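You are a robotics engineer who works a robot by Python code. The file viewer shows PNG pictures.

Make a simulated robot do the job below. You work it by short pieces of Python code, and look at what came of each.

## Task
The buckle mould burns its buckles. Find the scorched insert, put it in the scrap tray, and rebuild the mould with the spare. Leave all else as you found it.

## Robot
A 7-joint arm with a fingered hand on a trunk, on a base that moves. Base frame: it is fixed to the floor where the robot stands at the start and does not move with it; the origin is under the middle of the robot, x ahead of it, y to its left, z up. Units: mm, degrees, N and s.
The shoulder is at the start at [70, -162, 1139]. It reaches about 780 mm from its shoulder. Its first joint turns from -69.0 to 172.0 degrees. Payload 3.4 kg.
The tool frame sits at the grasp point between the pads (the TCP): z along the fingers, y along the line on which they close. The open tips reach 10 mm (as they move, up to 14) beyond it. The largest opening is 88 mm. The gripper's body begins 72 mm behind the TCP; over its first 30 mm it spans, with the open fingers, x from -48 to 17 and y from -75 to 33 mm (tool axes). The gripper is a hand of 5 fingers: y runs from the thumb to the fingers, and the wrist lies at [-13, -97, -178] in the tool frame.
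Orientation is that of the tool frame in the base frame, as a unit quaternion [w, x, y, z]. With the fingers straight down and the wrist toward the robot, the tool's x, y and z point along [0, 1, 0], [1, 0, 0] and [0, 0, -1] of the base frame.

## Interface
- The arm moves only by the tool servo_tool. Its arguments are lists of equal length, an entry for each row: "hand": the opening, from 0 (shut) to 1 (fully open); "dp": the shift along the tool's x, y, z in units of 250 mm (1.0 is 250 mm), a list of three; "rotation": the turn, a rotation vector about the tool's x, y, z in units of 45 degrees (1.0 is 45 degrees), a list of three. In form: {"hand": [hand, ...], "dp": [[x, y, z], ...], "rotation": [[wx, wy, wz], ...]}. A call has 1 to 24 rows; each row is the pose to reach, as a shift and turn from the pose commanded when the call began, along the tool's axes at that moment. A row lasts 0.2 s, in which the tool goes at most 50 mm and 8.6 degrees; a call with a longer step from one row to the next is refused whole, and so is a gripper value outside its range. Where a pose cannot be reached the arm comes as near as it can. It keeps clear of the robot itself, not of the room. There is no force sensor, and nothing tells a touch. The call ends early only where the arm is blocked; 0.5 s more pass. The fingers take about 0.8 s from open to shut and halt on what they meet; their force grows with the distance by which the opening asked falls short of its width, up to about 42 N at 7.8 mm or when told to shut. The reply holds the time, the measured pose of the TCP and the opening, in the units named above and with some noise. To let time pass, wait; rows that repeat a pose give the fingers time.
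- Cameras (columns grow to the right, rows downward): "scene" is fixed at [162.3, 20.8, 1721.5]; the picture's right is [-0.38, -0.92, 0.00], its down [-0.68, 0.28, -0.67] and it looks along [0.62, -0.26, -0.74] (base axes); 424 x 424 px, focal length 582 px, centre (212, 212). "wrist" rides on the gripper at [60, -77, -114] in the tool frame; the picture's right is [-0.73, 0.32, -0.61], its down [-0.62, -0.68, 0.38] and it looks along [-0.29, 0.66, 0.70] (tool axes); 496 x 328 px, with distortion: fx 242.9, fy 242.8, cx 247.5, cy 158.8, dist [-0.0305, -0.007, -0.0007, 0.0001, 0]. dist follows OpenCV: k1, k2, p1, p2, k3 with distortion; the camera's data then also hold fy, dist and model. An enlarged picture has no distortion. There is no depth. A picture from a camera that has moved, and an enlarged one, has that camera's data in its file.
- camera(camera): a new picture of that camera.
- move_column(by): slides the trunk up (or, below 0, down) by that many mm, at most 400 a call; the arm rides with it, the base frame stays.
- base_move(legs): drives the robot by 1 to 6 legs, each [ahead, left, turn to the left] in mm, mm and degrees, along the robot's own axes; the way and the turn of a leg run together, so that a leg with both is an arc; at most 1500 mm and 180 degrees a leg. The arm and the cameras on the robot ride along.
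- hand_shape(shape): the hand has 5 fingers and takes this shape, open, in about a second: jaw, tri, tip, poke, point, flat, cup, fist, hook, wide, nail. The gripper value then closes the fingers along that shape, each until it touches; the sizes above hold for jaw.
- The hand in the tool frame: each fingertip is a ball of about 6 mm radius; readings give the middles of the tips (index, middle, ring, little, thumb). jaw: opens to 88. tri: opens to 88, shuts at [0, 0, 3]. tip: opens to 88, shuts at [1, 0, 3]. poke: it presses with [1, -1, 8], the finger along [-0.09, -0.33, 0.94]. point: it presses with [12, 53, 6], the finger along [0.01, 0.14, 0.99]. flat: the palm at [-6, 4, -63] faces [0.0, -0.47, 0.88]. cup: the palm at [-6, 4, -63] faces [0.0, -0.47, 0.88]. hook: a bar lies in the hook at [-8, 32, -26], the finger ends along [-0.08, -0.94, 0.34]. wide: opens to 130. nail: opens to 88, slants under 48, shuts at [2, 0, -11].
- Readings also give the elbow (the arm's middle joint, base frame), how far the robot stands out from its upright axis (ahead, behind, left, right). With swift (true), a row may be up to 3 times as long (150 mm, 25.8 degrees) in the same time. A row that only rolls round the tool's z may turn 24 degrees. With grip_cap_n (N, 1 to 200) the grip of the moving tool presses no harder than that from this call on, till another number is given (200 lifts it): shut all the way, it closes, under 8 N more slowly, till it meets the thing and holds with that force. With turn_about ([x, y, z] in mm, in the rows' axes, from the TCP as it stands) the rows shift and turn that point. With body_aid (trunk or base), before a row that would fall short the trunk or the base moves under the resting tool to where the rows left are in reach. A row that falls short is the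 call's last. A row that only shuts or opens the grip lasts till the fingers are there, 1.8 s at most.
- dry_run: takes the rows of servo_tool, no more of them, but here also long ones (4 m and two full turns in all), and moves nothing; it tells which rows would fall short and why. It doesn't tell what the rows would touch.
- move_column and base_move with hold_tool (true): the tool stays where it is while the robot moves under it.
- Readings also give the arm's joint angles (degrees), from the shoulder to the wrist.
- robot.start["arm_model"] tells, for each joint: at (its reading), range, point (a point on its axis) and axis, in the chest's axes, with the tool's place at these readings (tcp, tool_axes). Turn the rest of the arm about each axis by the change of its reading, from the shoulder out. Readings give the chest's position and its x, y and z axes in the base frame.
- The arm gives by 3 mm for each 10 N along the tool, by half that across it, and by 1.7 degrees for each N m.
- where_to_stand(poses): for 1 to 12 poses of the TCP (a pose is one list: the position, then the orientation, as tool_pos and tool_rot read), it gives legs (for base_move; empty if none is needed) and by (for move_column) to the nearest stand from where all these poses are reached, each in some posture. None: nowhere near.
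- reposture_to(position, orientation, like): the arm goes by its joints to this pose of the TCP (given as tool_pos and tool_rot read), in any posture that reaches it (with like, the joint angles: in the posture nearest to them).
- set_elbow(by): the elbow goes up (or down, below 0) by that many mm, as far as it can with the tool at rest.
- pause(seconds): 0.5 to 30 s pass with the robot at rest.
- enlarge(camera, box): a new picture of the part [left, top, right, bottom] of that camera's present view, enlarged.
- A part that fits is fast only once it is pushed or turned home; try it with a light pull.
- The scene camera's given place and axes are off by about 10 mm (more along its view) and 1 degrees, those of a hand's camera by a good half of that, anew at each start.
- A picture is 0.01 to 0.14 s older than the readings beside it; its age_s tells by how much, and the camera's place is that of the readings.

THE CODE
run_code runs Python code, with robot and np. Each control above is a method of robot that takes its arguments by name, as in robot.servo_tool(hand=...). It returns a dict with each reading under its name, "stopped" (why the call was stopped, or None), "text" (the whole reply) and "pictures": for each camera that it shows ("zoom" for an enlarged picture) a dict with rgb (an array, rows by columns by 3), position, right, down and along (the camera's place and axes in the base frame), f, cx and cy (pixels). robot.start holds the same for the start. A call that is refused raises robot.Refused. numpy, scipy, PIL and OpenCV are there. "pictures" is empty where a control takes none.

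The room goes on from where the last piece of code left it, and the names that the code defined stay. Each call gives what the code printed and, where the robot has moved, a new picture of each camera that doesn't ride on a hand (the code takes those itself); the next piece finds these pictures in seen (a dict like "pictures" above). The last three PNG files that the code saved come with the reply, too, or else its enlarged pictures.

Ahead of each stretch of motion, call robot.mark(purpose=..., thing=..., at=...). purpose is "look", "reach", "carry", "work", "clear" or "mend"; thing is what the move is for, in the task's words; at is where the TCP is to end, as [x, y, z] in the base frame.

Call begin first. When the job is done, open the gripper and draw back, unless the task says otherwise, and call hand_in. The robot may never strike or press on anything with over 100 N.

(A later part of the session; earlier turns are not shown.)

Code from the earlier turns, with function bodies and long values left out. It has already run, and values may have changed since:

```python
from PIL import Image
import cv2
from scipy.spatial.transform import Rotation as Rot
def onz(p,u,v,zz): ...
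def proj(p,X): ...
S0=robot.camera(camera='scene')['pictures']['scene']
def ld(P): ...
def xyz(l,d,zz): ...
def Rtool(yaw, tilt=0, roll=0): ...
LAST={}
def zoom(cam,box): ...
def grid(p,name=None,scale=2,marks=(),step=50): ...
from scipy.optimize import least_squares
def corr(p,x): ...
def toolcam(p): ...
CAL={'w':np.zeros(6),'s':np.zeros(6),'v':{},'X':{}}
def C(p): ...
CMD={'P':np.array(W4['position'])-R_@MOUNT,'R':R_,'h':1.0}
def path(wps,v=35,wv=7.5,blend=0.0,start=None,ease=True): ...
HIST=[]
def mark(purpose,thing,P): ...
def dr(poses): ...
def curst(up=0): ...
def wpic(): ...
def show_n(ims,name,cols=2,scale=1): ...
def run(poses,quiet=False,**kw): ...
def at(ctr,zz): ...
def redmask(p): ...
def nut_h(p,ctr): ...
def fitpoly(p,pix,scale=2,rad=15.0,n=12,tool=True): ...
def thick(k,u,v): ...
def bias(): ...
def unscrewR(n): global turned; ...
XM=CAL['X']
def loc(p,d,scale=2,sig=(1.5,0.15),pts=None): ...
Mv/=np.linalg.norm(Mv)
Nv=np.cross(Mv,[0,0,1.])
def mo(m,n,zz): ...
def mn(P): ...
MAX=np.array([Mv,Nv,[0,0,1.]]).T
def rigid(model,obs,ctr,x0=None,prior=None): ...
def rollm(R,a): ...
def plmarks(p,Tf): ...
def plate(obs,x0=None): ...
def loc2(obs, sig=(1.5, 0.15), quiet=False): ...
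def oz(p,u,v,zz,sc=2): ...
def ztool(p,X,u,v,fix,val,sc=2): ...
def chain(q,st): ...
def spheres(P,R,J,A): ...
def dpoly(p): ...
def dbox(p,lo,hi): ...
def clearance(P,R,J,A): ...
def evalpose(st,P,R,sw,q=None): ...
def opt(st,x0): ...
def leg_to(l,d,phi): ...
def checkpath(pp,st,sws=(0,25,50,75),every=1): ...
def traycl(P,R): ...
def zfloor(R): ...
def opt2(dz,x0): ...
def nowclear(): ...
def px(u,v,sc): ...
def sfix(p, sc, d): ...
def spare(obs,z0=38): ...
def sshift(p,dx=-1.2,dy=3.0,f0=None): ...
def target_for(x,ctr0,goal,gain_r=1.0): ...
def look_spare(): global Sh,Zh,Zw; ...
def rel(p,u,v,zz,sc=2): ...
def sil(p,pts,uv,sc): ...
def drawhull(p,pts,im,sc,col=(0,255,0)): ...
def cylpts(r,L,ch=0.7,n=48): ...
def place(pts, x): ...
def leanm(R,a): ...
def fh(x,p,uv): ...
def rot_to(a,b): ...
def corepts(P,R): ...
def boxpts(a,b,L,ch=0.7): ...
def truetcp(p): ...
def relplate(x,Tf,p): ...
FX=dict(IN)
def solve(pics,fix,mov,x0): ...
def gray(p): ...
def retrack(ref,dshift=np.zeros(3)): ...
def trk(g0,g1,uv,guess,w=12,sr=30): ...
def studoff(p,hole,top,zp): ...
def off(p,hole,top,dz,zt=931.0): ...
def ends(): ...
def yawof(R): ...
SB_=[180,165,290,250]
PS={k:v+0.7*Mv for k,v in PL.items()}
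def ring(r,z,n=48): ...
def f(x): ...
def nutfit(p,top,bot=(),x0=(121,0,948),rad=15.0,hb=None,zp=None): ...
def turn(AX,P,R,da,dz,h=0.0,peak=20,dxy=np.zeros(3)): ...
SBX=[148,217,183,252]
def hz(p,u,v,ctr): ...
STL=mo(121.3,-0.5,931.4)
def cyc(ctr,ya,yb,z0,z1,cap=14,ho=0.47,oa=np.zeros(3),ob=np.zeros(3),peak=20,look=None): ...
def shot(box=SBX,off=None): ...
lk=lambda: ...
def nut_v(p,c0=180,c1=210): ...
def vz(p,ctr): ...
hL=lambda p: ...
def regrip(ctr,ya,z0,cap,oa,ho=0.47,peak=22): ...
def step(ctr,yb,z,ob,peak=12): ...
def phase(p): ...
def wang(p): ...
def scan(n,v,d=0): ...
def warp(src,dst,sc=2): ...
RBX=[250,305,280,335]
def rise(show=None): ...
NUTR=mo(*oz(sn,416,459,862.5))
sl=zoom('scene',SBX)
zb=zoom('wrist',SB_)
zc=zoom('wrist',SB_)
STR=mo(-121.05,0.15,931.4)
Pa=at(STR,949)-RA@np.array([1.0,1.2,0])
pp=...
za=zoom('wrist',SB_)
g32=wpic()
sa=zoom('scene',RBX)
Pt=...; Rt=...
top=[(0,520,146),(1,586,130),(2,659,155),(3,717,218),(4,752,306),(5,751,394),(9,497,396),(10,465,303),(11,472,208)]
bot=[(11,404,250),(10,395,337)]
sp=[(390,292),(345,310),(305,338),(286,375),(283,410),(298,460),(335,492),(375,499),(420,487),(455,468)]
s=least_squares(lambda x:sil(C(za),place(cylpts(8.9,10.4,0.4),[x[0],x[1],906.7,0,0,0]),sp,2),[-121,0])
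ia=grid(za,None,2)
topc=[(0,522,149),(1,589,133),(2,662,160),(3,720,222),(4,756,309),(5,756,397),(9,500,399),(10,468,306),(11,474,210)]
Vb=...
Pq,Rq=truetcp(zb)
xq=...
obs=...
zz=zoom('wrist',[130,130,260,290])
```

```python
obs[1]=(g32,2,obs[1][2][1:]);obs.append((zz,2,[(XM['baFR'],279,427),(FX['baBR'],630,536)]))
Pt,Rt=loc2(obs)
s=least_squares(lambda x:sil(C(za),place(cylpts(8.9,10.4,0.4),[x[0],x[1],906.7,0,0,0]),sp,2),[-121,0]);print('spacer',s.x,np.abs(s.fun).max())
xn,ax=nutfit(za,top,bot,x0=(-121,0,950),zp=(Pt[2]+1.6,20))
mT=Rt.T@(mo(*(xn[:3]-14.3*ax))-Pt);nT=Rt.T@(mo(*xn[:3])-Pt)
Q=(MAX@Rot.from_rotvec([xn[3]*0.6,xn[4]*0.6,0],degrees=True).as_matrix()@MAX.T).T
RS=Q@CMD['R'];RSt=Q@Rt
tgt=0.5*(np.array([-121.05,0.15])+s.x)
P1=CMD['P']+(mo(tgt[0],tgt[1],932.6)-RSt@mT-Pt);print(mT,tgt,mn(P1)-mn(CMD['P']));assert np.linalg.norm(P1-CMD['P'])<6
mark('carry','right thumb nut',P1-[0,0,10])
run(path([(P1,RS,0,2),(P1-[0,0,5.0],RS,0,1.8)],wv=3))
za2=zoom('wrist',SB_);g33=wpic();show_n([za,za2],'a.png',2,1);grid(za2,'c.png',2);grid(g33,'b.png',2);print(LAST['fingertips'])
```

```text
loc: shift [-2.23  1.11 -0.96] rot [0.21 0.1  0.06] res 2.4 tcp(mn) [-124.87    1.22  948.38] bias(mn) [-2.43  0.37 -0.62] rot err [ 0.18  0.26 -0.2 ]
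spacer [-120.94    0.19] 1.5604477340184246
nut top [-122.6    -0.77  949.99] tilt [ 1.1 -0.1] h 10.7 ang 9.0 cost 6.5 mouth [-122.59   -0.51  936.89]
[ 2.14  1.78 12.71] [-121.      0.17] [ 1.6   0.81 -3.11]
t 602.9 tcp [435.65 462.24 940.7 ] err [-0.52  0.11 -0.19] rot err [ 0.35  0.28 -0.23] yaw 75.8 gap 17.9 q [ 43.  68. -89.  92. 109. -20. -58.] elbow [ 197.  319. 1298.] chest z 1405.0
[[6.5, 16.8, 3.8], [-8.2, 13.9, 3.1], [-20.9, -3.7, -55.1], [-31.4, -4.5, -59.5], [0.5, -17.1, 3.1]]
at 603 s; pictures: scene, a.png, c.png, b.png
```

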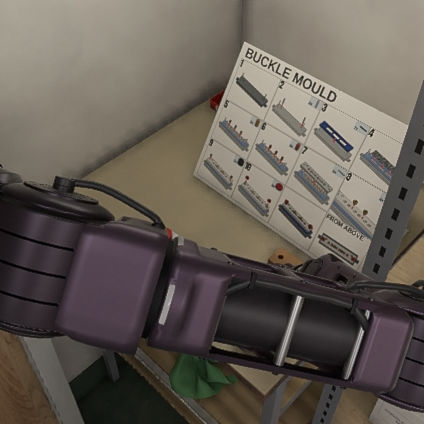

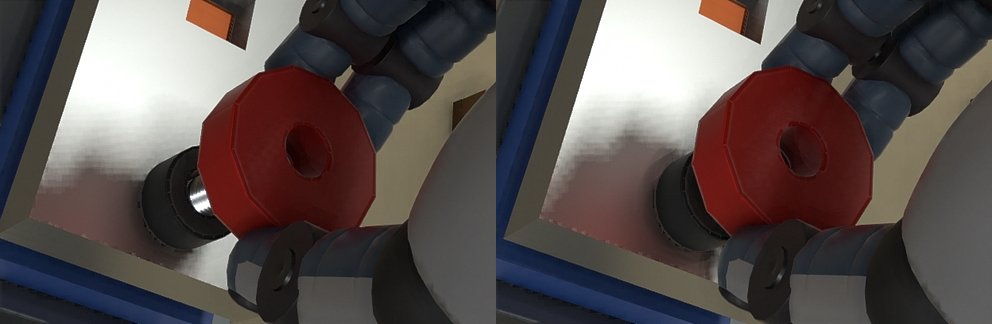

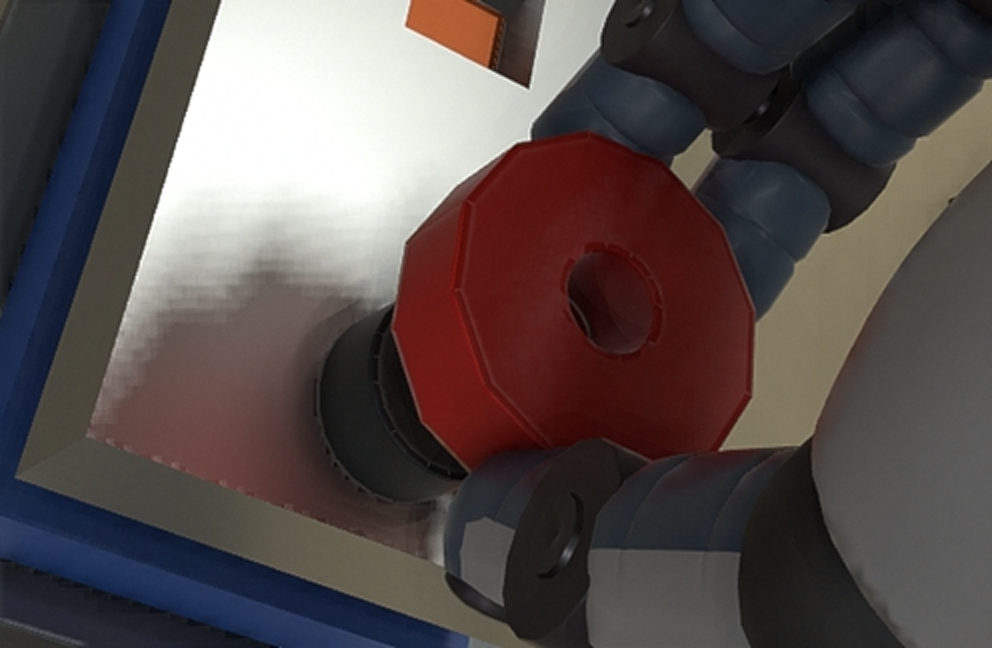

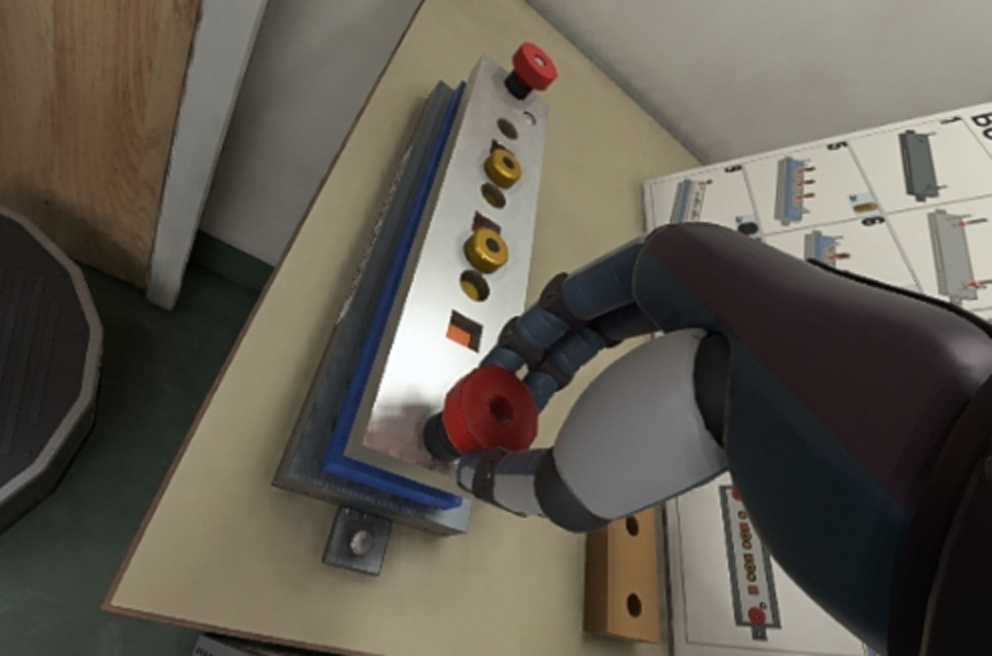

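```python
Pt,Rt=loc2([(za2,2,[(PS['plFR'],86,437),(PS['s3BR'],529,88),(PS['s3FR'],405,24)]),(g33,2,[(XM['studL'],541,61)]+[(PS[k],*uv) for k,uv in {'bu2':(492,244),'bu1':(509,164),'rh3':(475,286),'dowL':(530,118)}.items()])])
top=[(0,516,144),(1,588,130),(2,663,158),(3,724,224),(4,756,314),(5,752,397),(9,489,386),(10,459,290),(11,468,201)];bot=[(11,406,243),(10,392,330),(9,419,420)]
for zp in(None,(Pt[2]+1.6,20)):
    xn,ax=nutfit(za2,top,bot,x0=(-121,0,942),zp=zp);print(Rt.T@(mo(*xn[:3])-Pt))
```

```text
loc: shift [-0.99  1.67  0.91] rot [ 0.09  0.04 -0.06] res 0.9 tcp(mn) [-122.9     2.02  940.03] bias(mn) [-2.05  0.37 -0.86] rot err [ 0.42  0.36 -0.27]
nut top [-121.1    -0.84  942.67] tilt [2.2 1.2] h 10.4 ang 12.3 cost 7.7 mouth [-121.37   -0.34  929.58]
[ 3.26  1.09 -2.57]
nut top [-120.51   -0.2   941.64] tilt [2.6 0.7] h 10.7 ang 12.4 cost 8.9 mouth [-120.67    0.4   928.55]
[ 2.76  1.81 -1.55]
at 603 s; pictures: none, as the robot has not moved
```

```python
nT=np.array([3.0,1.45,-2.05]);mid=np.array([2.8,1.3,5.0])
Q=(MAX@Rot.from_rotvec([2.0,0.7,0],degrees=True).as_matrix()@MAX.T).T
R1=Q@CMD['R'];c_=CMD['P']+CMD['R']@np.array([2.5,1.5,10.0]);P0=c_+Q@(CMD['P']-c_)
P1=at(P0,933.9);NAX=P1+R1@mid
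print('axis cmd',mn(NAX))
mark('work','right thumb nut',P1)
run(path([(P1,R1,0)],v=2.2,wv=2));zb=zoom('wrist',SB_)
pp=turn(NAX,P1,R1,-96,-1.3,peak=16,dxy=-0.6*Mv+0.4*Nv);assert 'every' in dr(pp)
run(pp);za=zoom('wrist',SB_);sa=zoom('scene',RBX)
show_n([zb,za],'a.png',2,1);grid(sa,'c.png',2);print(LAST['fingertips'])
```

```text
axis cmd [-119.01   -0.65  929.04]
t 604.2 tcp [435.72 461.83 934.5 ] err [-0.33 -0.64  0.6 ] rot err [ 0.04  0.38 -0.33] yaw 75.7 gap 17.9 q [ 40.  66. -86.  89. 115. -22. -64.] elbow [ 201.  320. 1293.] chest z 1405.1
t 606.9 tcp [434.5  456.84 936.  ] err [-0.53 -1.13  3.4 ] rot err [-0.04 -0.02 -0.19] yaw -20.2 gap 17.9 q [ -2.  44. -34. 111.  -4. -76.  89.] elbow [ 239.  217. 1174.] chest z 1406.2
[[6.5, 16.8, 3.8], [-8.2, 13.9, 3.1], [-20.9, -3.7, -55.1], [-31.4, -4.5, -59.5], [-1.2, -16.2, 2.8]]
at 607 s; pictures: scene, a.png, c.png
```

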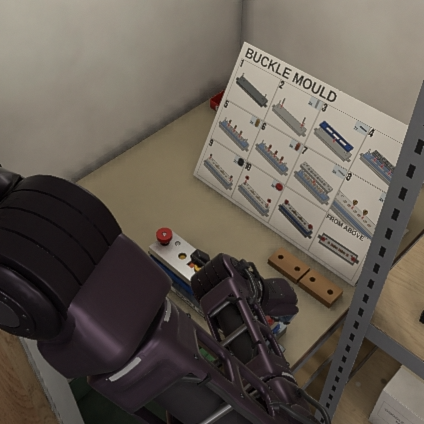

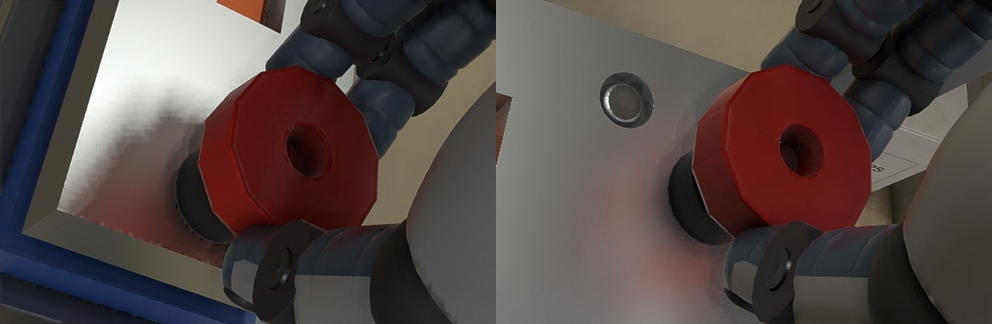

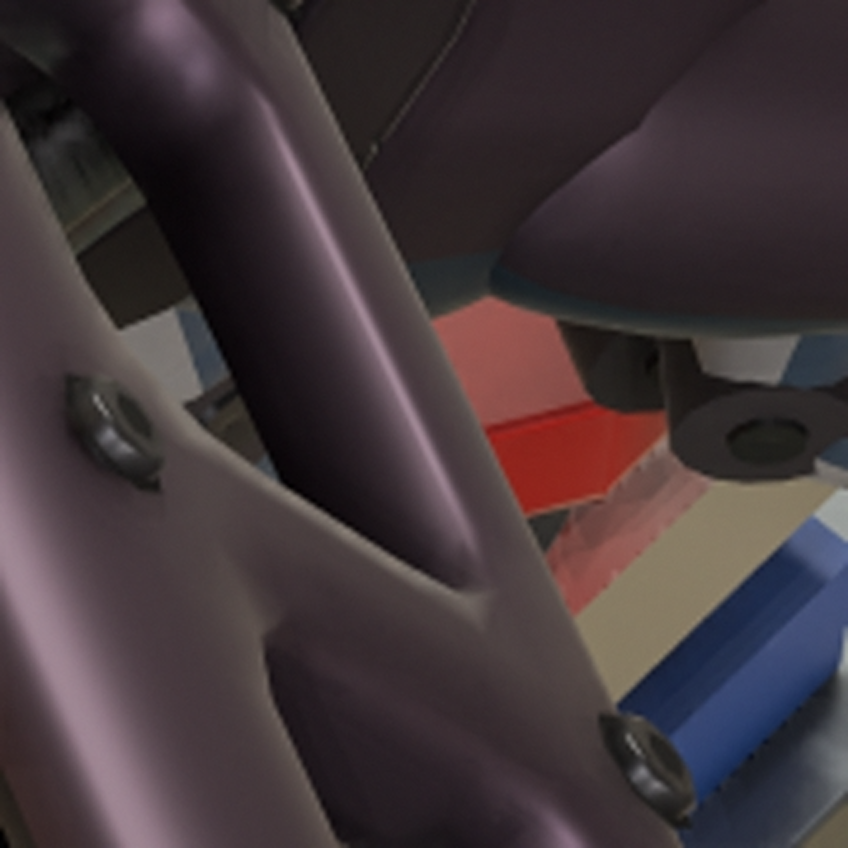

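```python
print(robot.start['arm_model']['range'])
def gapm(p):
    # height of the nut from its left outline against the spacer's, along the row through the spacer's leftmost point
    a=p['rgb'].astype(float);g=a.mean(2);red=redmask(p);dark=(a.max(2)<62)&~red&(a[...,0]<1.35*a[...,1]+6)
    dark[:,240:]=0;dark[:130]=0;dark[260:]=0;dark=cv2.morphologyEx(dark.astype('uint8'),cv2.MORPH_OPEN,np.ones((3,3)))
    n,lab,st,_=cv2.connectedComponentsWithStats(dark);k=1+np.argmax(st[1:,4]);ul=st[k,0]
    ph,c,_=phase(p);q=corr(toolcam(p),CAL['w']);uc=proj(q,[c[0],c[1],-2.5])[0]
    return round(float(uc-ul),1),c,ph
W=[za];print(gapm(za))
OA=2.0*Mv-0.3*Nv;OB=1.2*Mv+0.6*Nv
lk=lambda:W.append(zoom('wrist',SB_))
mark('work','right thumb nut',at(STR,932))
for z0 in(933.6,933.2):
    cyc(STR,77,-21,z0,z0-1.2,oa=OA,ob=OB,look=lk);W.append(zoom('wrist',SB_));print(gapm(W[-2]),gapm(W[-1]),np.round(LAST['joint angles']),np.round(HIST[-2][1]['joint angles']))
show_n(W[-4:],'a.png',2,1)
```

```text
[[-66.0, 170.0], [-23.0, 147.0], [-147.0, 147.0], [2.0, 144.0], [-164.0, 164.0], [-81.0, 81.0], [-172.0, 172.0]]
(137.5, array([ 3.11,  0.92, 14.3 ]), 23.9)
t 614.8 err a [ 0.3 -0.5  1. ] b [0.4 0.2 1.6] yaw end -21.1 gap 22.4 21.2
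(146.3, array([-0.18, -0.08, 14.12]), 3.2) (144.1, array([ 0.16,  0.12, 14.14]), 1.6) [  0.  42. -35. 110.  -3. -79.  87.] [ 43.  67. -90.  92. 110. -18. -61.]
t 621.9 err a [0.7 0.3 0.4] b [-1.2 -2.2  1.5] yaw end -20.9 gap 22.6 19.8
(145.8, array([-0.1 ,  0.37, 14.33]), 9.4) (145.8, array([ 0.3 ,  0.26, 14.24]), 1.6) [  0.  43. -36. 109.  -4. -79.  88.] [ 43.  66. -91.  91. 112. -18. -62.]
at 622 s; pictures: scene, a.png
```

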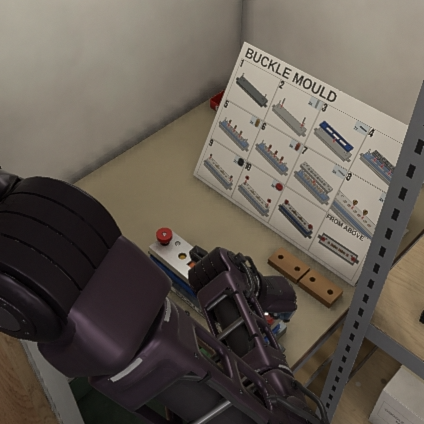

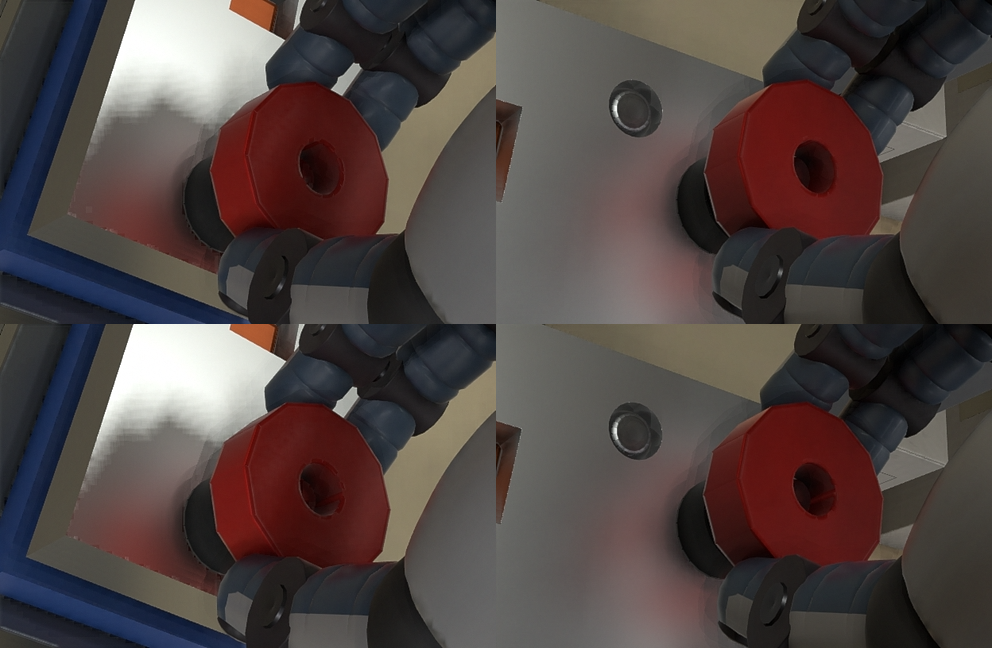

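```python
def dowel_uv(p):
    g=cv2.cvtColor(np.ascontiguousarray(p['rgb'].astype('uint8')),cv2.COLOR_RGB2GRAY).astype('float32')
    r=cv2.matchTemplate(g[50:170,80:215],TD_,cv2.TM_CCOEFF_NORMED);_,mx,_,(i,j)=cv2.minMaxLoc(r)
    di=0.5*(r[j,i-1]-r[j,i+1])/(r[j,i-1]-2*r[j,i]+r[j,i+1]);dj=0.5*(r[j-1,i]-r[j+1,i])/(r[j-1,i]-2*r[j,i]+r[j+1,i])
    return 80+i+di+32,50+j+dj+32
TD_=cv2.cvtColor(np.ascontiguousarray(W[-1]['rgb'].astype('uint8')),cv2.COLOR_RGB2GRAY).astype('float32')[106-32:106+33,139-32:139+33]
def hR(p):
    # nut top height: the camera is shifted so that the dowel falls on its place, the nut's middle is put on the stud's axis
    ph,c,_=phase(p);uv=proj(corr(toolcam(p),CAL['w']),[c[0],c[1],-2.5]);q=dict(corr(p,CAL['w']))
    q['position']=q['position']+PS['dowR']-onz(q,*dowel_uv(p),906.7)
    zs=np.linspace(925,945,201);d=[np.linalg.norm(proj(q,at(STR,t))-uv) for t in zs];return round(float(zs[np.argmin(d)]),2),round(float(min(d)),1)
print([hR(p) for p in (W[0],W[2],W[4])])
E=[W[2],W[4]]
for z0 in(932.9,932.6,932.3):
    cyc(STR,77,-21,z0,z0-1.1,oa=OA,ob=OB);E.append(zoom('wrist',SB_));print(hR(E[-1]),phase(E[-1]),np.round(HIST[-2][1]['joint angles']))
show_n(E[-4:],'a.png',2,1)
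```

```text
[(935.9, 0.2), (935.6, 1.7), (935.7, 0.1)]
t 629.3 err a [-0.3  0.2  0.5] b [-1.2 -0.3  0.2] yaw end -21.3 gap 20.0 19.9
(935.3, 0.8) (4.4, array([-0.42,  0.38, 14.33]), 0.08) [ 42.  66. -90.  91. 113. -18. -64.]
t 636.6 err a [ 1.3 -0.8  0.9] b [ 1.6 -0.4  0.6] yaw end -21.3 gap 20.4 19.4
(935.1, 0.1) (12.7, array([-1.94,  0.36, 14.28]), 0.09) [ 43.  66. -90.  91. 111. -19. -62.]
t 644.0 err a [ 1.1 -1.1 -0.2] b [ 0.2 -1.3  0.6] yaw end -21.0 gap 20.1 19.2
(934.5, 1.1) (18.8, array([-1.81,  0.04, 14.25]), 0.08) [ 42.  66. -90.  91. 112. -18. -63.]
at 644 s; pictures: scene, a.png
```

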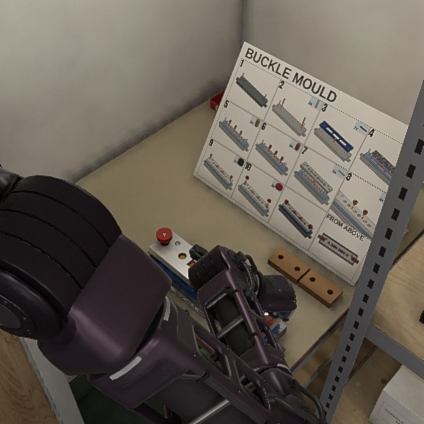

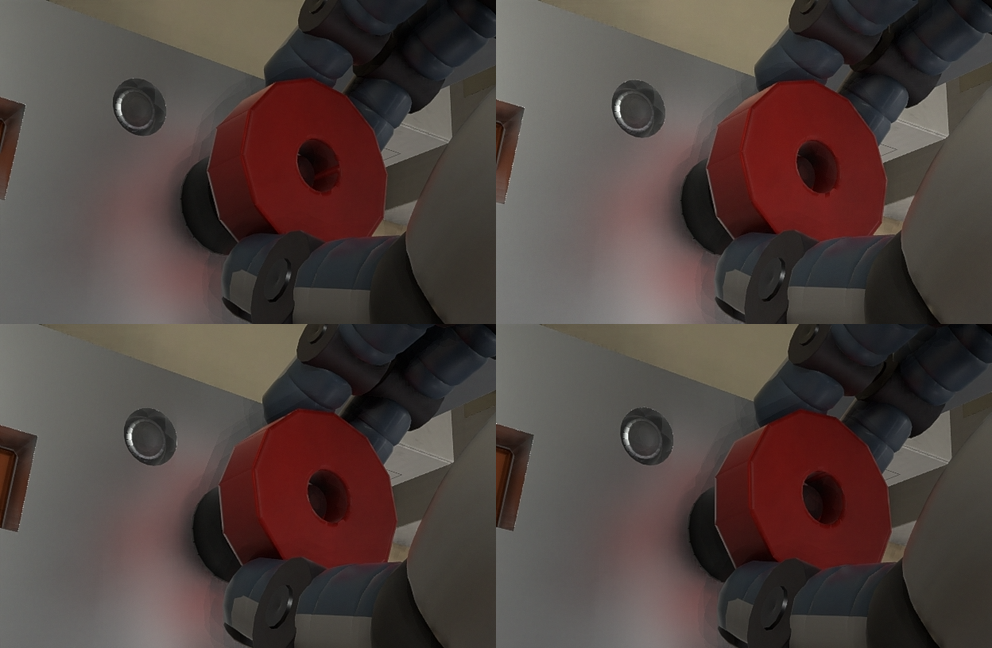

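```python
OA=1.4*Mv-0.2*Nv;OB=0.4*Mv+0.6*Nv
h=934.55
for i in range(7):
    z0=h-2.3
    cyc(STR,77,-21,z0,z0-0.8,oa=OA,ob=OB);E.append(zoom('wrist',SB_));m=hR(E[-1]);print(m,phase(E[-1]),np.round(HIST[-2][1]['joint angles']))
    h=h-0.33
    if abs(m[0]-h)>1.0: print('unexpected');break
show_n(E[-4:],'a.png',2,1);zb=zoom('wrist',[232,190,272,216]);grid(zb,'c.png',2)
```

```text
t 651.1 err a [-0.5 -1.6  0. ] b [ 1.3 -0.5  0.5] yaw end -21.2 gap 22.6 21.2
(934.1, 1.4) (21.3, array([-1.53,  0.47, 14.27]), 0.09) [ 43.  66. -91.  91. 112. -18. -63.]
t 658.1 err a [ 1.2 -0.3  0.2] b [ 0.6 -0.3  0.9] yaw end -21.3 gap 20.7 18.4
(933.9, 0.9) (23.5, array([-0.72, -0.19, 14.21]), 0.08) [ 43.  66. -90.  91. 112. -18. -63.]
t 665.7 err a [ 0.8 -0.8  0.9] b [-0.2 -1.3  1. ] yaw end -21.2 gap 21.5 20.3
(933.5, 1.4) (1.2, array([ 0.76, -0.33, 14.08]), 0.08) [ 44.  66. -92.  91. 112. -18. -63.]
t 672.5 err a [ 0.6 -1.3  0.8] b [ 0.5 -1.2  0.7] yaw end -20.9 gap 21.8 19.6
(933.1, 2.1) (7.0, array([ 0.25, -0.42, 14.  ]), 0.08) [ 43.  66. -91.  91. 112. -18. -62.]
t 679.5 err a [ 1.6 -0.   2. ] b [-0.6 -1.8  0.7] yaw end -21.1 gap 20.0 17.4
(933.1, 1.1) (11.3, array([ 0.73, -1.57, 14.02]), 0.09) [ 43.  66. -91.  91. 112. -18. -63.]
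t 687.7 err a [ 2.4 -1.3  0.4] b [ 1.3 -2.2  2.1] yaw end -21.2 gap 22.2 20.7
(932.8, 0.7) (13.6, array([ 0.66, -0.63, 14.04]), 0.08) [ 42.  66. -90.  91. 113. -18. -64.]
t 695.6 err a [ 0.5 -0.8  0.8] b [-0.1 -1.4  2.1] yaw end -21.1 gap 23.1 20.4
(932.5, 0.4) (14.0, array([ 0.61, -0.17, 14.01]), 0.08) [ 42.  66. -90.  91. 111. -18. -62.]
at 696 s; pictures: scene, a.png, c.png
```

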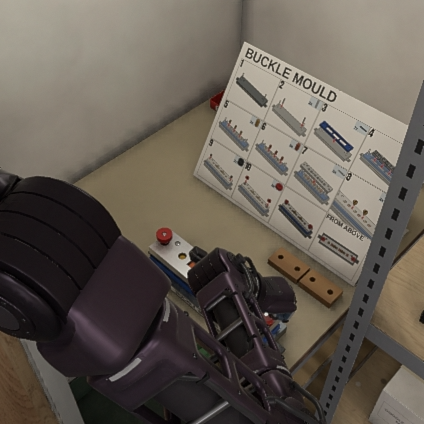

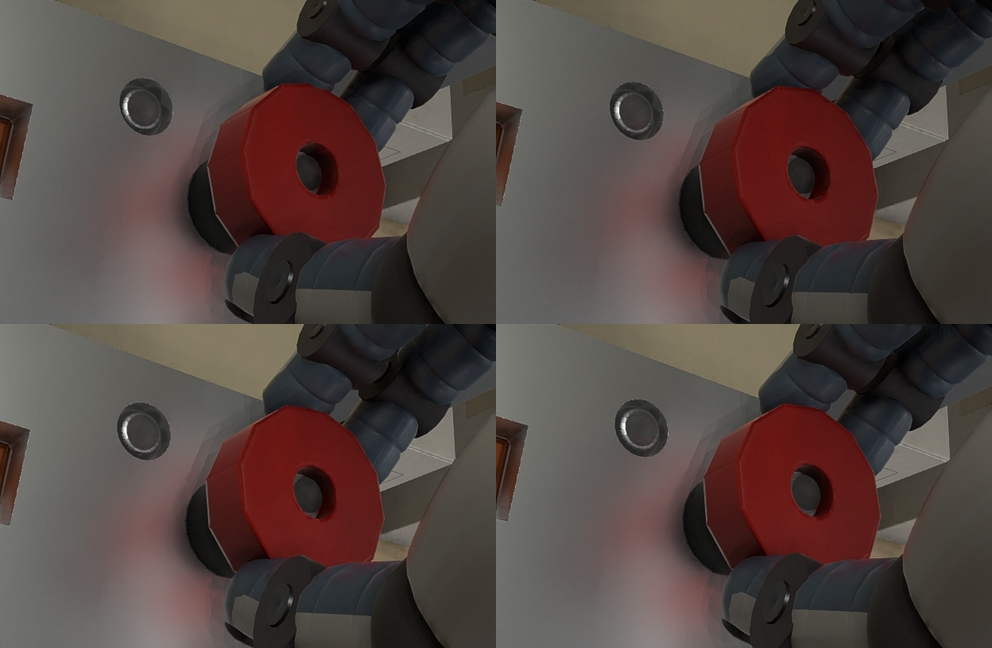

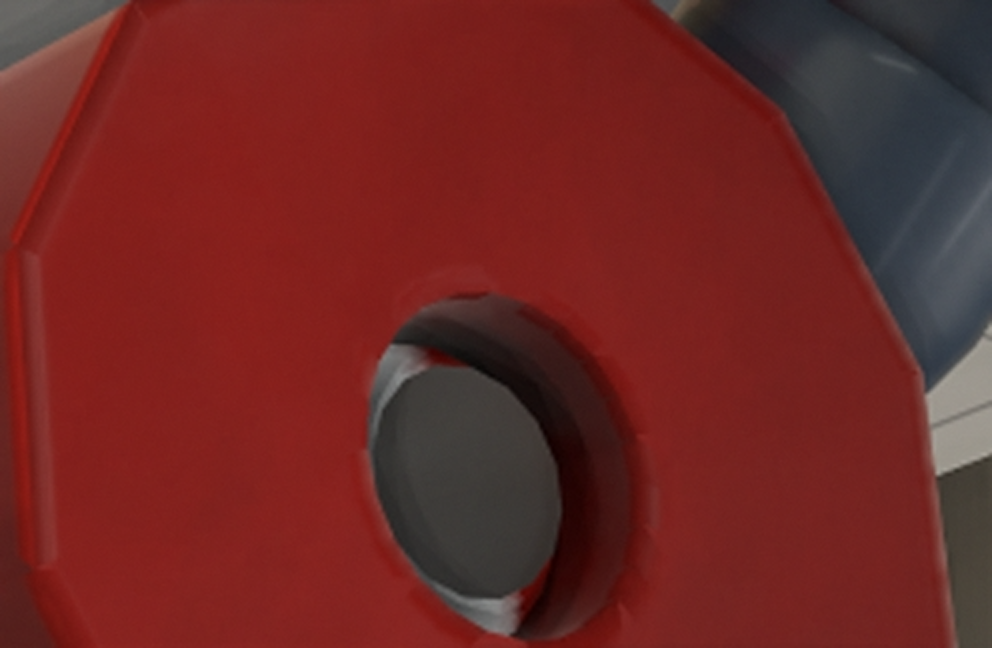

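```python
OA=1.2*Mv+0.2*Nv;OB=0.7*Mv+1.0*Nv
for z0 in(929.7,929.4,929.1):
    W=[];cyc(STR,77,-21,z0,z0-0.8,oa=OA,ob=OB,cap=18,look=lk);E.append(zoom('wrist',SB_));pa,pb=phase(W[0])[0],phase(E[-1])[0]
    print(hR(E[-1]),pa,pb,LAST['fingertips'][0],LAST['fingertips'][1],LAST['fingertips'][4])
    if abs((pb-pa+15)%30-15)>9: break
show_n([W[0],E[-1]],'a.png',2,1);zb=zoom('wrist',[232,190,272,216]);grid(zb,'c.png',2);sl2=zoom('scene',SBX);show_n([sl,sl2],'b.png',2,1)
```

```text
t 704.2 err a [ 1.9 -0.4  0.2] b [-1.2 -0.7  1.8] yaw end -21.2 gap 19.9 18.7
(931.7, 1.4) 24.0 17.8 [6.9, 15.0, 3.3] [-6.9, 14.3, 1.9] [-0.7, -17.7, 3.3]
t 711.5 err a [ 2.4 -1.   1.1] b [ 0.2 -1.8  1.2] yaw end -21.2 gap 19.7 19.1
(931.8, 0.6) 26.9 17.1 [7.6, 15.2, 2.4] [-8.0, 15.1, 2.7] [-1.1, -18.4, 2.1]
at 712 s; pictures: scene, a.png, c.png, b.png
```

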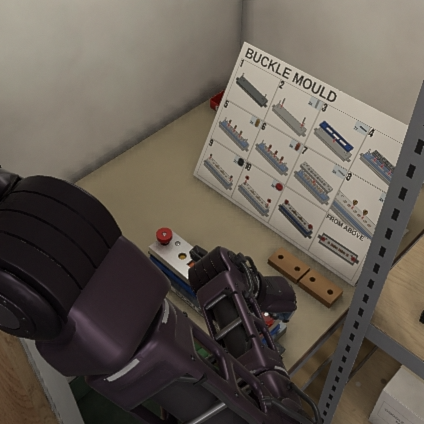

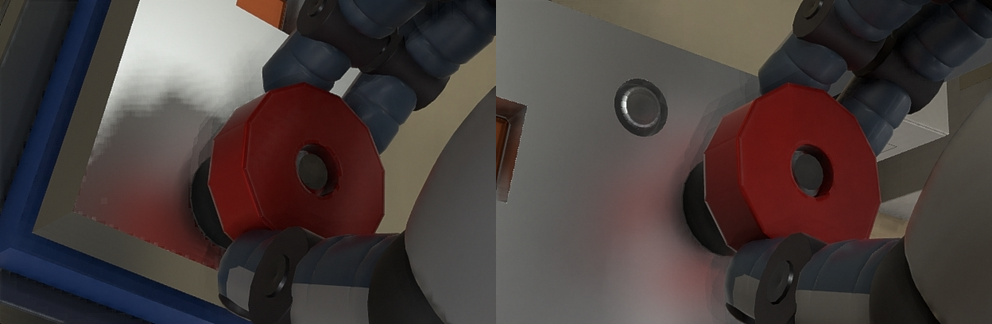

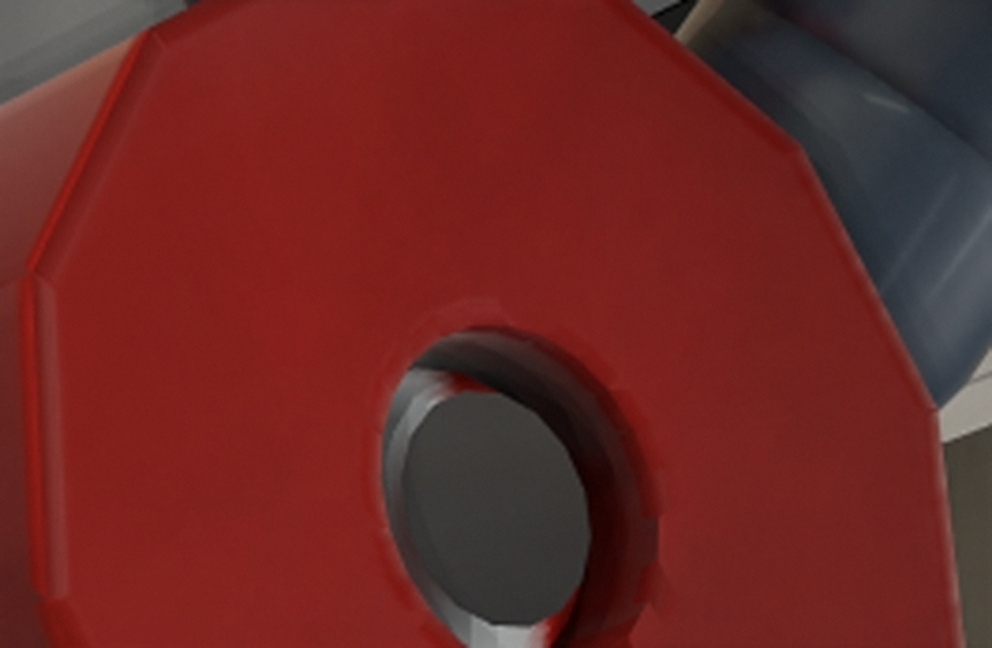

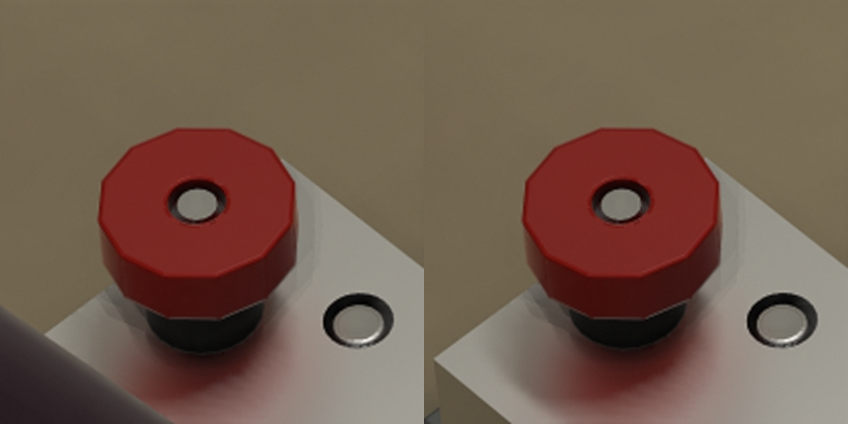

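```python
mark('work','right nut',at(STR,928.4))
W.append(zoom('wrist',SB_)); print('before', wang(W[-1]), hR(W[-1]))
n0=len(W)
cyc(STR,77,-21,929.0,928.3,oa=OA,ob=OB,cap=18,look=lk)
lk()
for p in W[n0:]: print(wang(p), phase(p))
print('hR',hR(W[-1]))
z=zoom('wrist',[232,190,272,216]); grid(z,'zr.png',2)
print(rise('rr.png')[:2])
s=zoom('scene',SBX); grid(s,'sl2.png',2)
```

```text
before 21.7 (931.8, 0.6)
t 718.7 err a [ 1.3 -0.7  0.6] b [ 0.3 -1.2  1.9] yaw end -20.9 gap 22.0 17.8
21.9 (25.1, array([ 0.85, -1.04, 14.07]), 0.08)
8.7 (0.5, array([ 0.09, -0.83, 14.07]), 0.08)
hR (931.6, 1.0)
(0.0, np.float64(172.0))
at 719 s; pictures: scene, zr.png, rr.png, sl2.png
```

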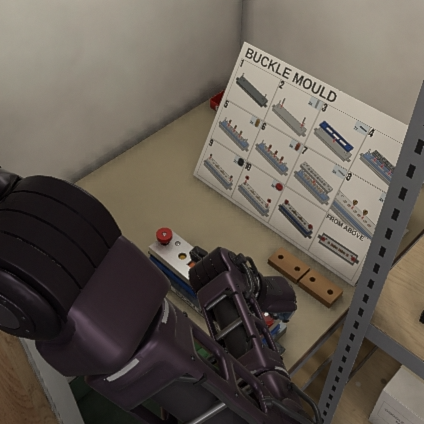

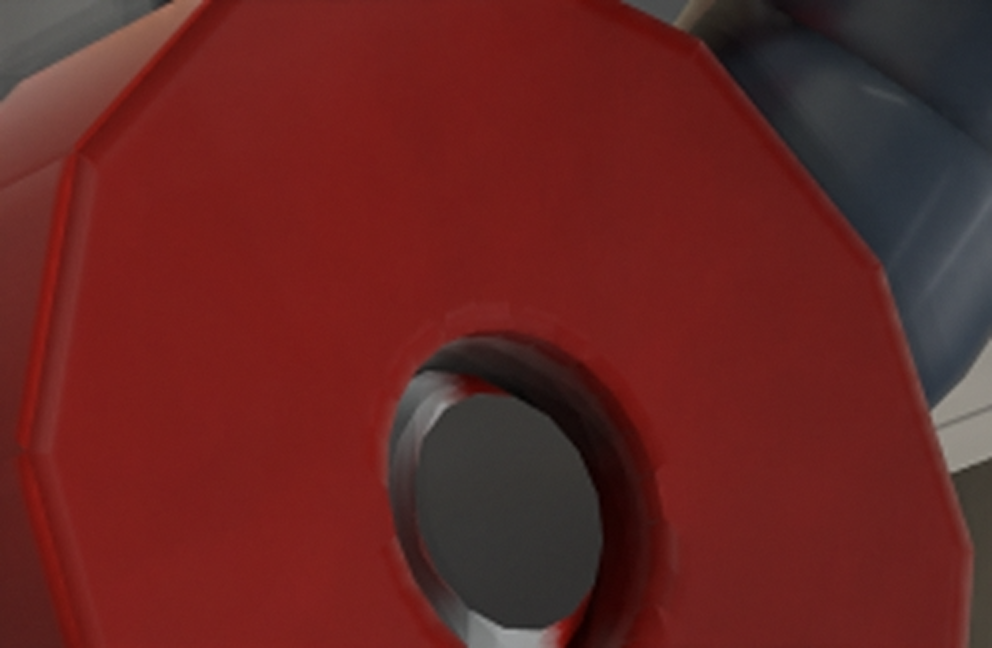

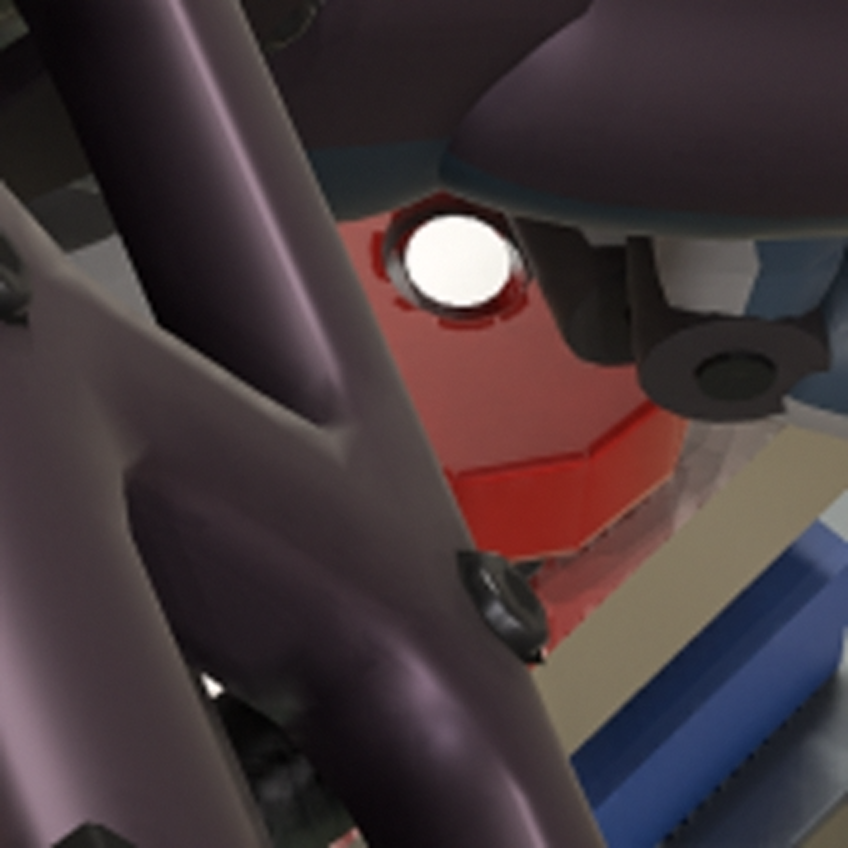

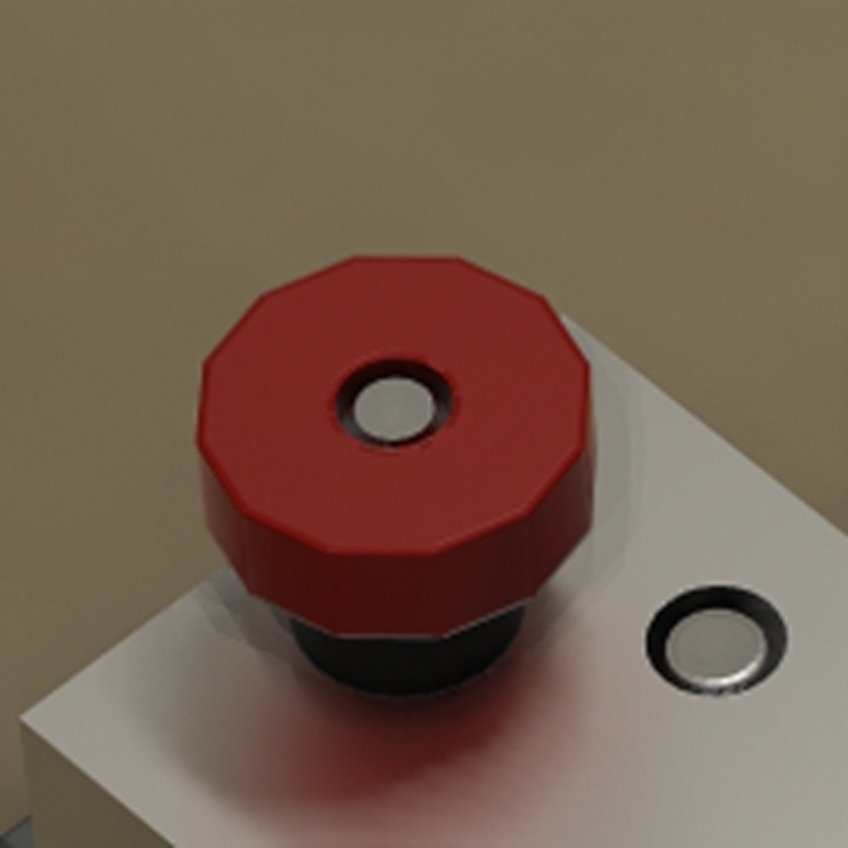

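```python
regrip(STR,77,928.9,22,OA); lk(); print('start',wang(W[-1]),phase(W[-1]),LAST['finger_gap'])
step(STR,57,928.8,OA*0.8+OB*0.2); print(wang(W[-1]),LAST['finger_gap'])
grid(W[-2],'a.png',1);grid(W[-1],'b.png',1)
print(rise('rr.png')[:2])
```

```text
start 9.2 (7.8, array([ 0.16, -0.5 , 14.2 ]), 0.07) 21.6
yaw cmd 57 meas 57.4 phase (18.9, array([-1.43, -0.82, 14.12]), 0.09) tips [8.1, 12.8, 2.7] [-6.0, 14.9, 2.6] [-7.2, -18.3, 2.2]
8.6 15.8
(23.0, np.float64(189.0))
at 725 s; pictures: scene, a.png, b.png, rr.png
```

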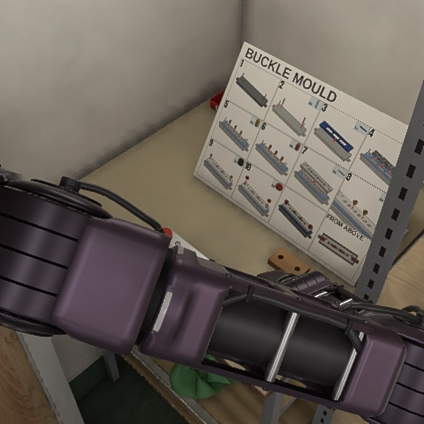

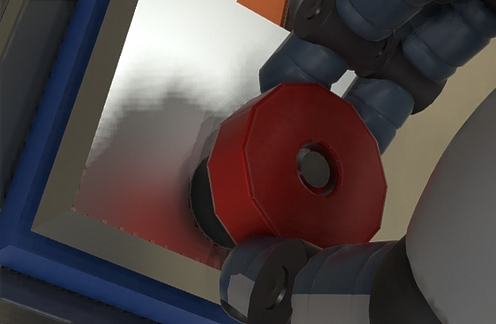

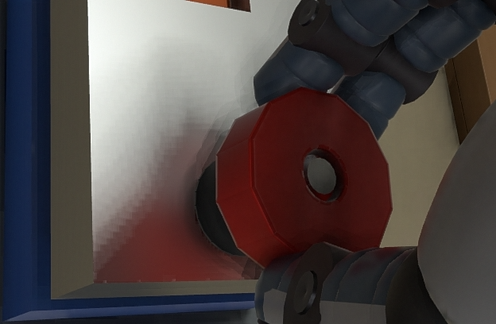

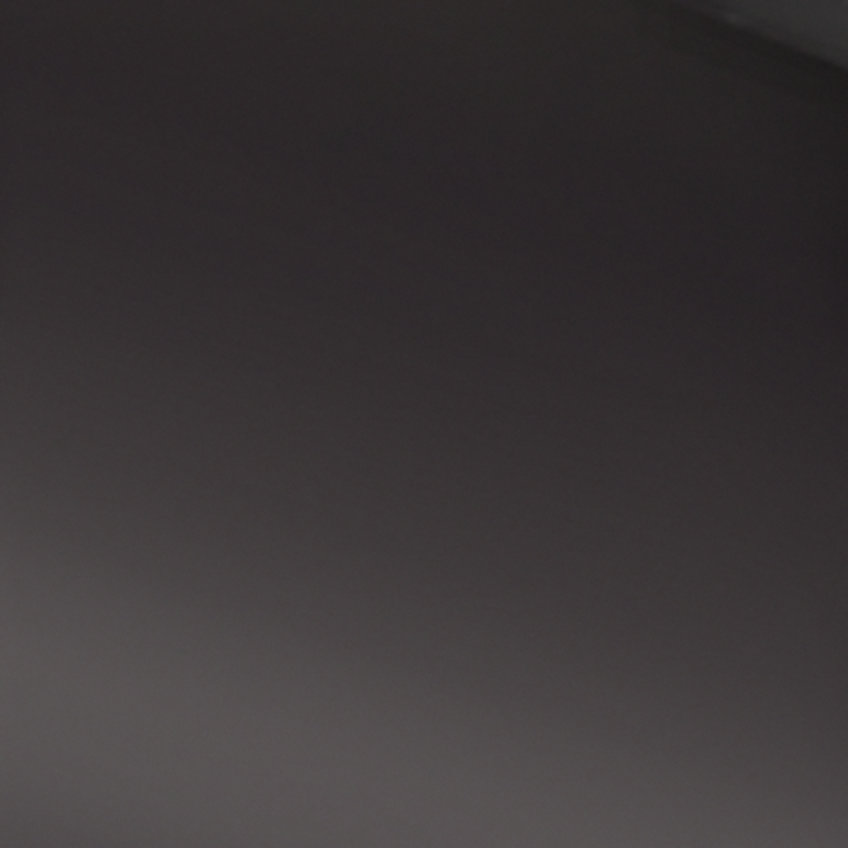

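```python
step(STR,44,928.8,OA*0.65+OB*0.35); print(wang(W[-1]),LAST['finger_gap'],LAST['tool_pos'])
grid(W[-1],'b.png',2)
pics=[k for k,v in globals().items() if isinstance(v,dict) and 'rgb' in v]
print(len(pics),pics)
```

```text
yaw cmd 44 meas 44.0 phase (5.2, array([ 6.42, -0.74, 14.22]), 0.18) tips [7.3, 15.8, 4.7] [-6.9, 9.7, 0.7] [-1.8, -16.1, 0.3]
8.8 15.8 [583.3, -254.8, 929.6]
138 ['z', 'p', 'w', 'S0', 'W0', 'p3', 'v', 'zz', 'pc', 'zc', 's', 'q', 'ps', 'pt', 'W1', 'qs', 'W2', 'b', 'W3', 'A1', 'A2', 'A3', 'A4', 'A5', 'W4', 'F1', 'F2', 'W5', 'F3', 'A6', 'A7', 'B4', 'Z1', 'Z2', 'tc', 'Z3', 'B5', 'Z4', 'W6', 'A8', 'A9', 'Z', 'Zn', 'B', 'Za', 'Zb', 'Zs', 'W7', 'Zc', 'ZP0', 'SP0', 'ZP1', 'SP1', 'Zh', 'ZPK', 'Z0', 'ZR', 'tcz', 'Sc', 'Sa', 'Sb', 'ZSQ', 'ZRD', 'ZI', 'qa', 'q6', 'POCK', 'TZ1', 'Zd', 'W8', 'SZ', 'W9', 'TD', 'Sh', 'Zw', 'zb', 'g0', 'zg0', 'g1', 'zg1', 'sg1', 'g2', 'zg2', 'sg2', 'za', 'sa', 'g3', 'za3', 'sa3', 'g4', 'za5', 'sa5', 'g6', 'g7', 'g8', 'g9', 'g10', 'g11', 'g12', 'g13', 'g14', 'g15', 'g16', 'g17', 'z1', 'z2', 'z3', 'sb', 'sb2', 'zb2', 'zr2', 'g18', 'g19', 'g20', 'g21', 'g22', 'g23', 'g24', 'g25', 'g26', 'g27', 'g28', 'now', 'b4', 'An', 'now2', 'sr', 'p_', 'sn', 'g30', 'sl', 'g31', 'z31', 's31', 'g32', 'za2', 'g33', 'sl2']
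at 726 s; pictures: scene, b.png
```

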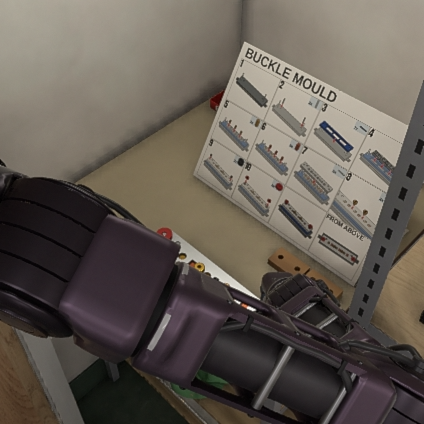

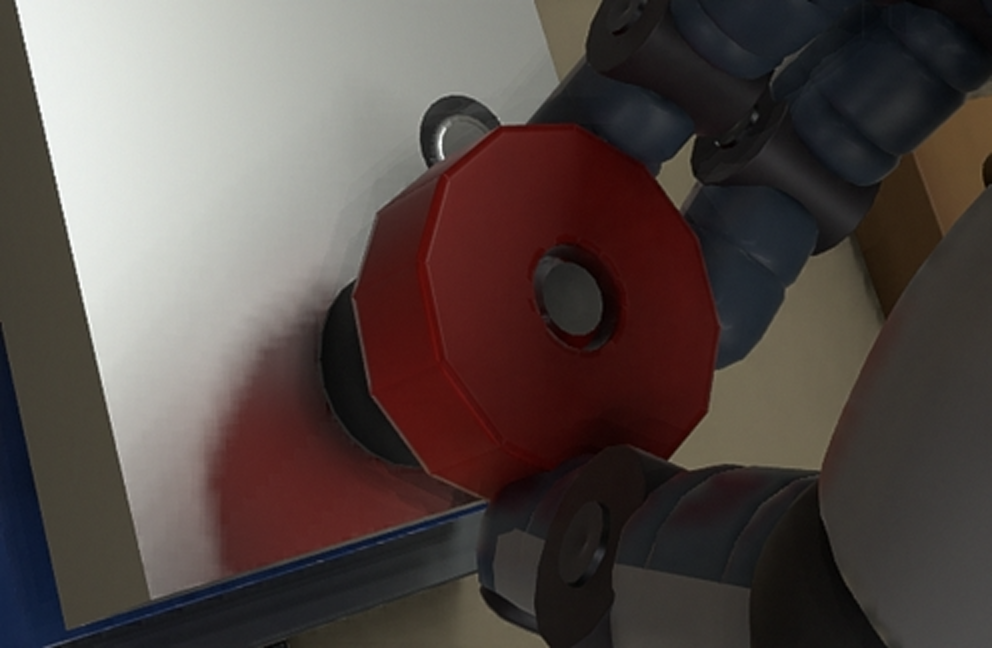

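```python
print(ld(CMD['P']), ld(STL), ld(STR), CMD['P'], LAST['elbow'], ld(np.array(LAST['elbow'])))
for k in pics:
    v=globals()[k]
    if np.linalg.norm(np.array(v['position'])-np.array([162.3,20.8,1721.5]))<30: print(k,v['rgb'].shape,round(v['f']),round(v['cx']),round(v['cy']), end=' | ')
```

```text
[436.52 460.89 928.8 ] [678.33 463.18 931.4 ] [436.   460.62 931.4 ] [ 583.66 -249.62  928.8 ] [281.1, -176.2, 1264.1] [ 188.    273.35 1264.1 ]
S0 (424, 424, 3) 582 212 212 | s (424, 424, 3) 7056 775 -61 | ps (424, 424, 3) 6174 339 1028 | pt (424, 424, 3) 3528 224 769 | qs (424, 424, 3) 3528 224 769 | B4 (424, 424, 3) 3528 436 164 | B5 (424, 424, 3) 4116 509 50 | B (424, 424, 3) 2470 517 114 | SP0 (424, 424, 3) 1900 88 -75 | SP1 (424, 424, 3) 1900 88 -75 | Sc (424, 424, 3) 4116 226 -233 | Sa (424, 424, 3) 3087 195 -172 | Sb (424, 424, 3) 4116 -233 -304 | POCK (424, 424, 3) 3528 162 -258 | Sh (424, 424, 3) 4939 168 -419 | sg1 (424, 424, 3) 4116 224 -230 | sg2 (424, 424, 3) 4116 223 -231 | sa (424, 424, 3) 8232 -537 -1314 | sa3 (424, 424, 3) 7056 259 -614 | sa5 (424, 424, 3) 7056 266 -618 | sb (424, 424, 3) 9319 -652 -1420 | sb2 (424, 424, 3) 9319 -652 -1420 | now (424, 424, 3) 7056 775 -61 | b4 (424, 424, 3) 3528 775 -61 | An (424, 424, 3) 7056 775 -61 | now2 (424, 424, 3) 7056 775 -61 | sr (424, 424, 3) 8232 -537 -1314 | p_ (424, 424, 3) 8232 -537 -1314 | sn (424, 424, 3) 4939 -576 -574 | sl (424, 424, 3) 7056 775 -61 | s31 (424, 424, 3) 3528 -442 -291 | sl2 (424, 424, 3) 7056 775 -61 |
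at 726 s; pictures: none, as the robot has not moved
```

```python
P0=CMD['P'].copy();R0=CMD['R'].copy()
PF=xyz(520,330,1000)
pp=[(P0,R0,0.5)]+path([(at(STR,962),R0,0.5,16),(xyz(460,425,990),Rtool(34),0.7),(PF,Rtool(15),1.0)],v=35,blend=0.8,start=(P0,R0,0.5))
print(len(pp),dr(pp))
for P,R,h in pp: print(ld(P).round(0),round(yawof(R)),round(h,2))
checkpath(pp,curst(),sws=(25,50))
print(ld(np.array(S0['position'])), ld(np.array(seen['scene']['position'])))
```

```text
10 every row is in reach
[437. 461. 929.] 44 0.5
[436. 461. 933.] 44 0.5
[436. 461. 946.] 44 0.5
[439. 456. 961.] 43 0.5
[450. 440. 978.] 38 0.62
[466. 416. 989.] 32 0.73
[483. 389. 994.] 27 0.81
[500. 362. 997.] 21 0.9
[515. 338. 999.] 17 0.97
[ 520.  330. 1000.] 15 1.0
 sw 25 (np.float64(7.8), ('hand', 'mould'), 0) joint margin 4
 sw 50 (np.float64(7.8), ('hand', 'mould'), 0) joint margin -1
[ 157.21   45.37 1721.5 ] [ 157.21   45.37 1721.5 ]
at 726 s; pictures: scene
```

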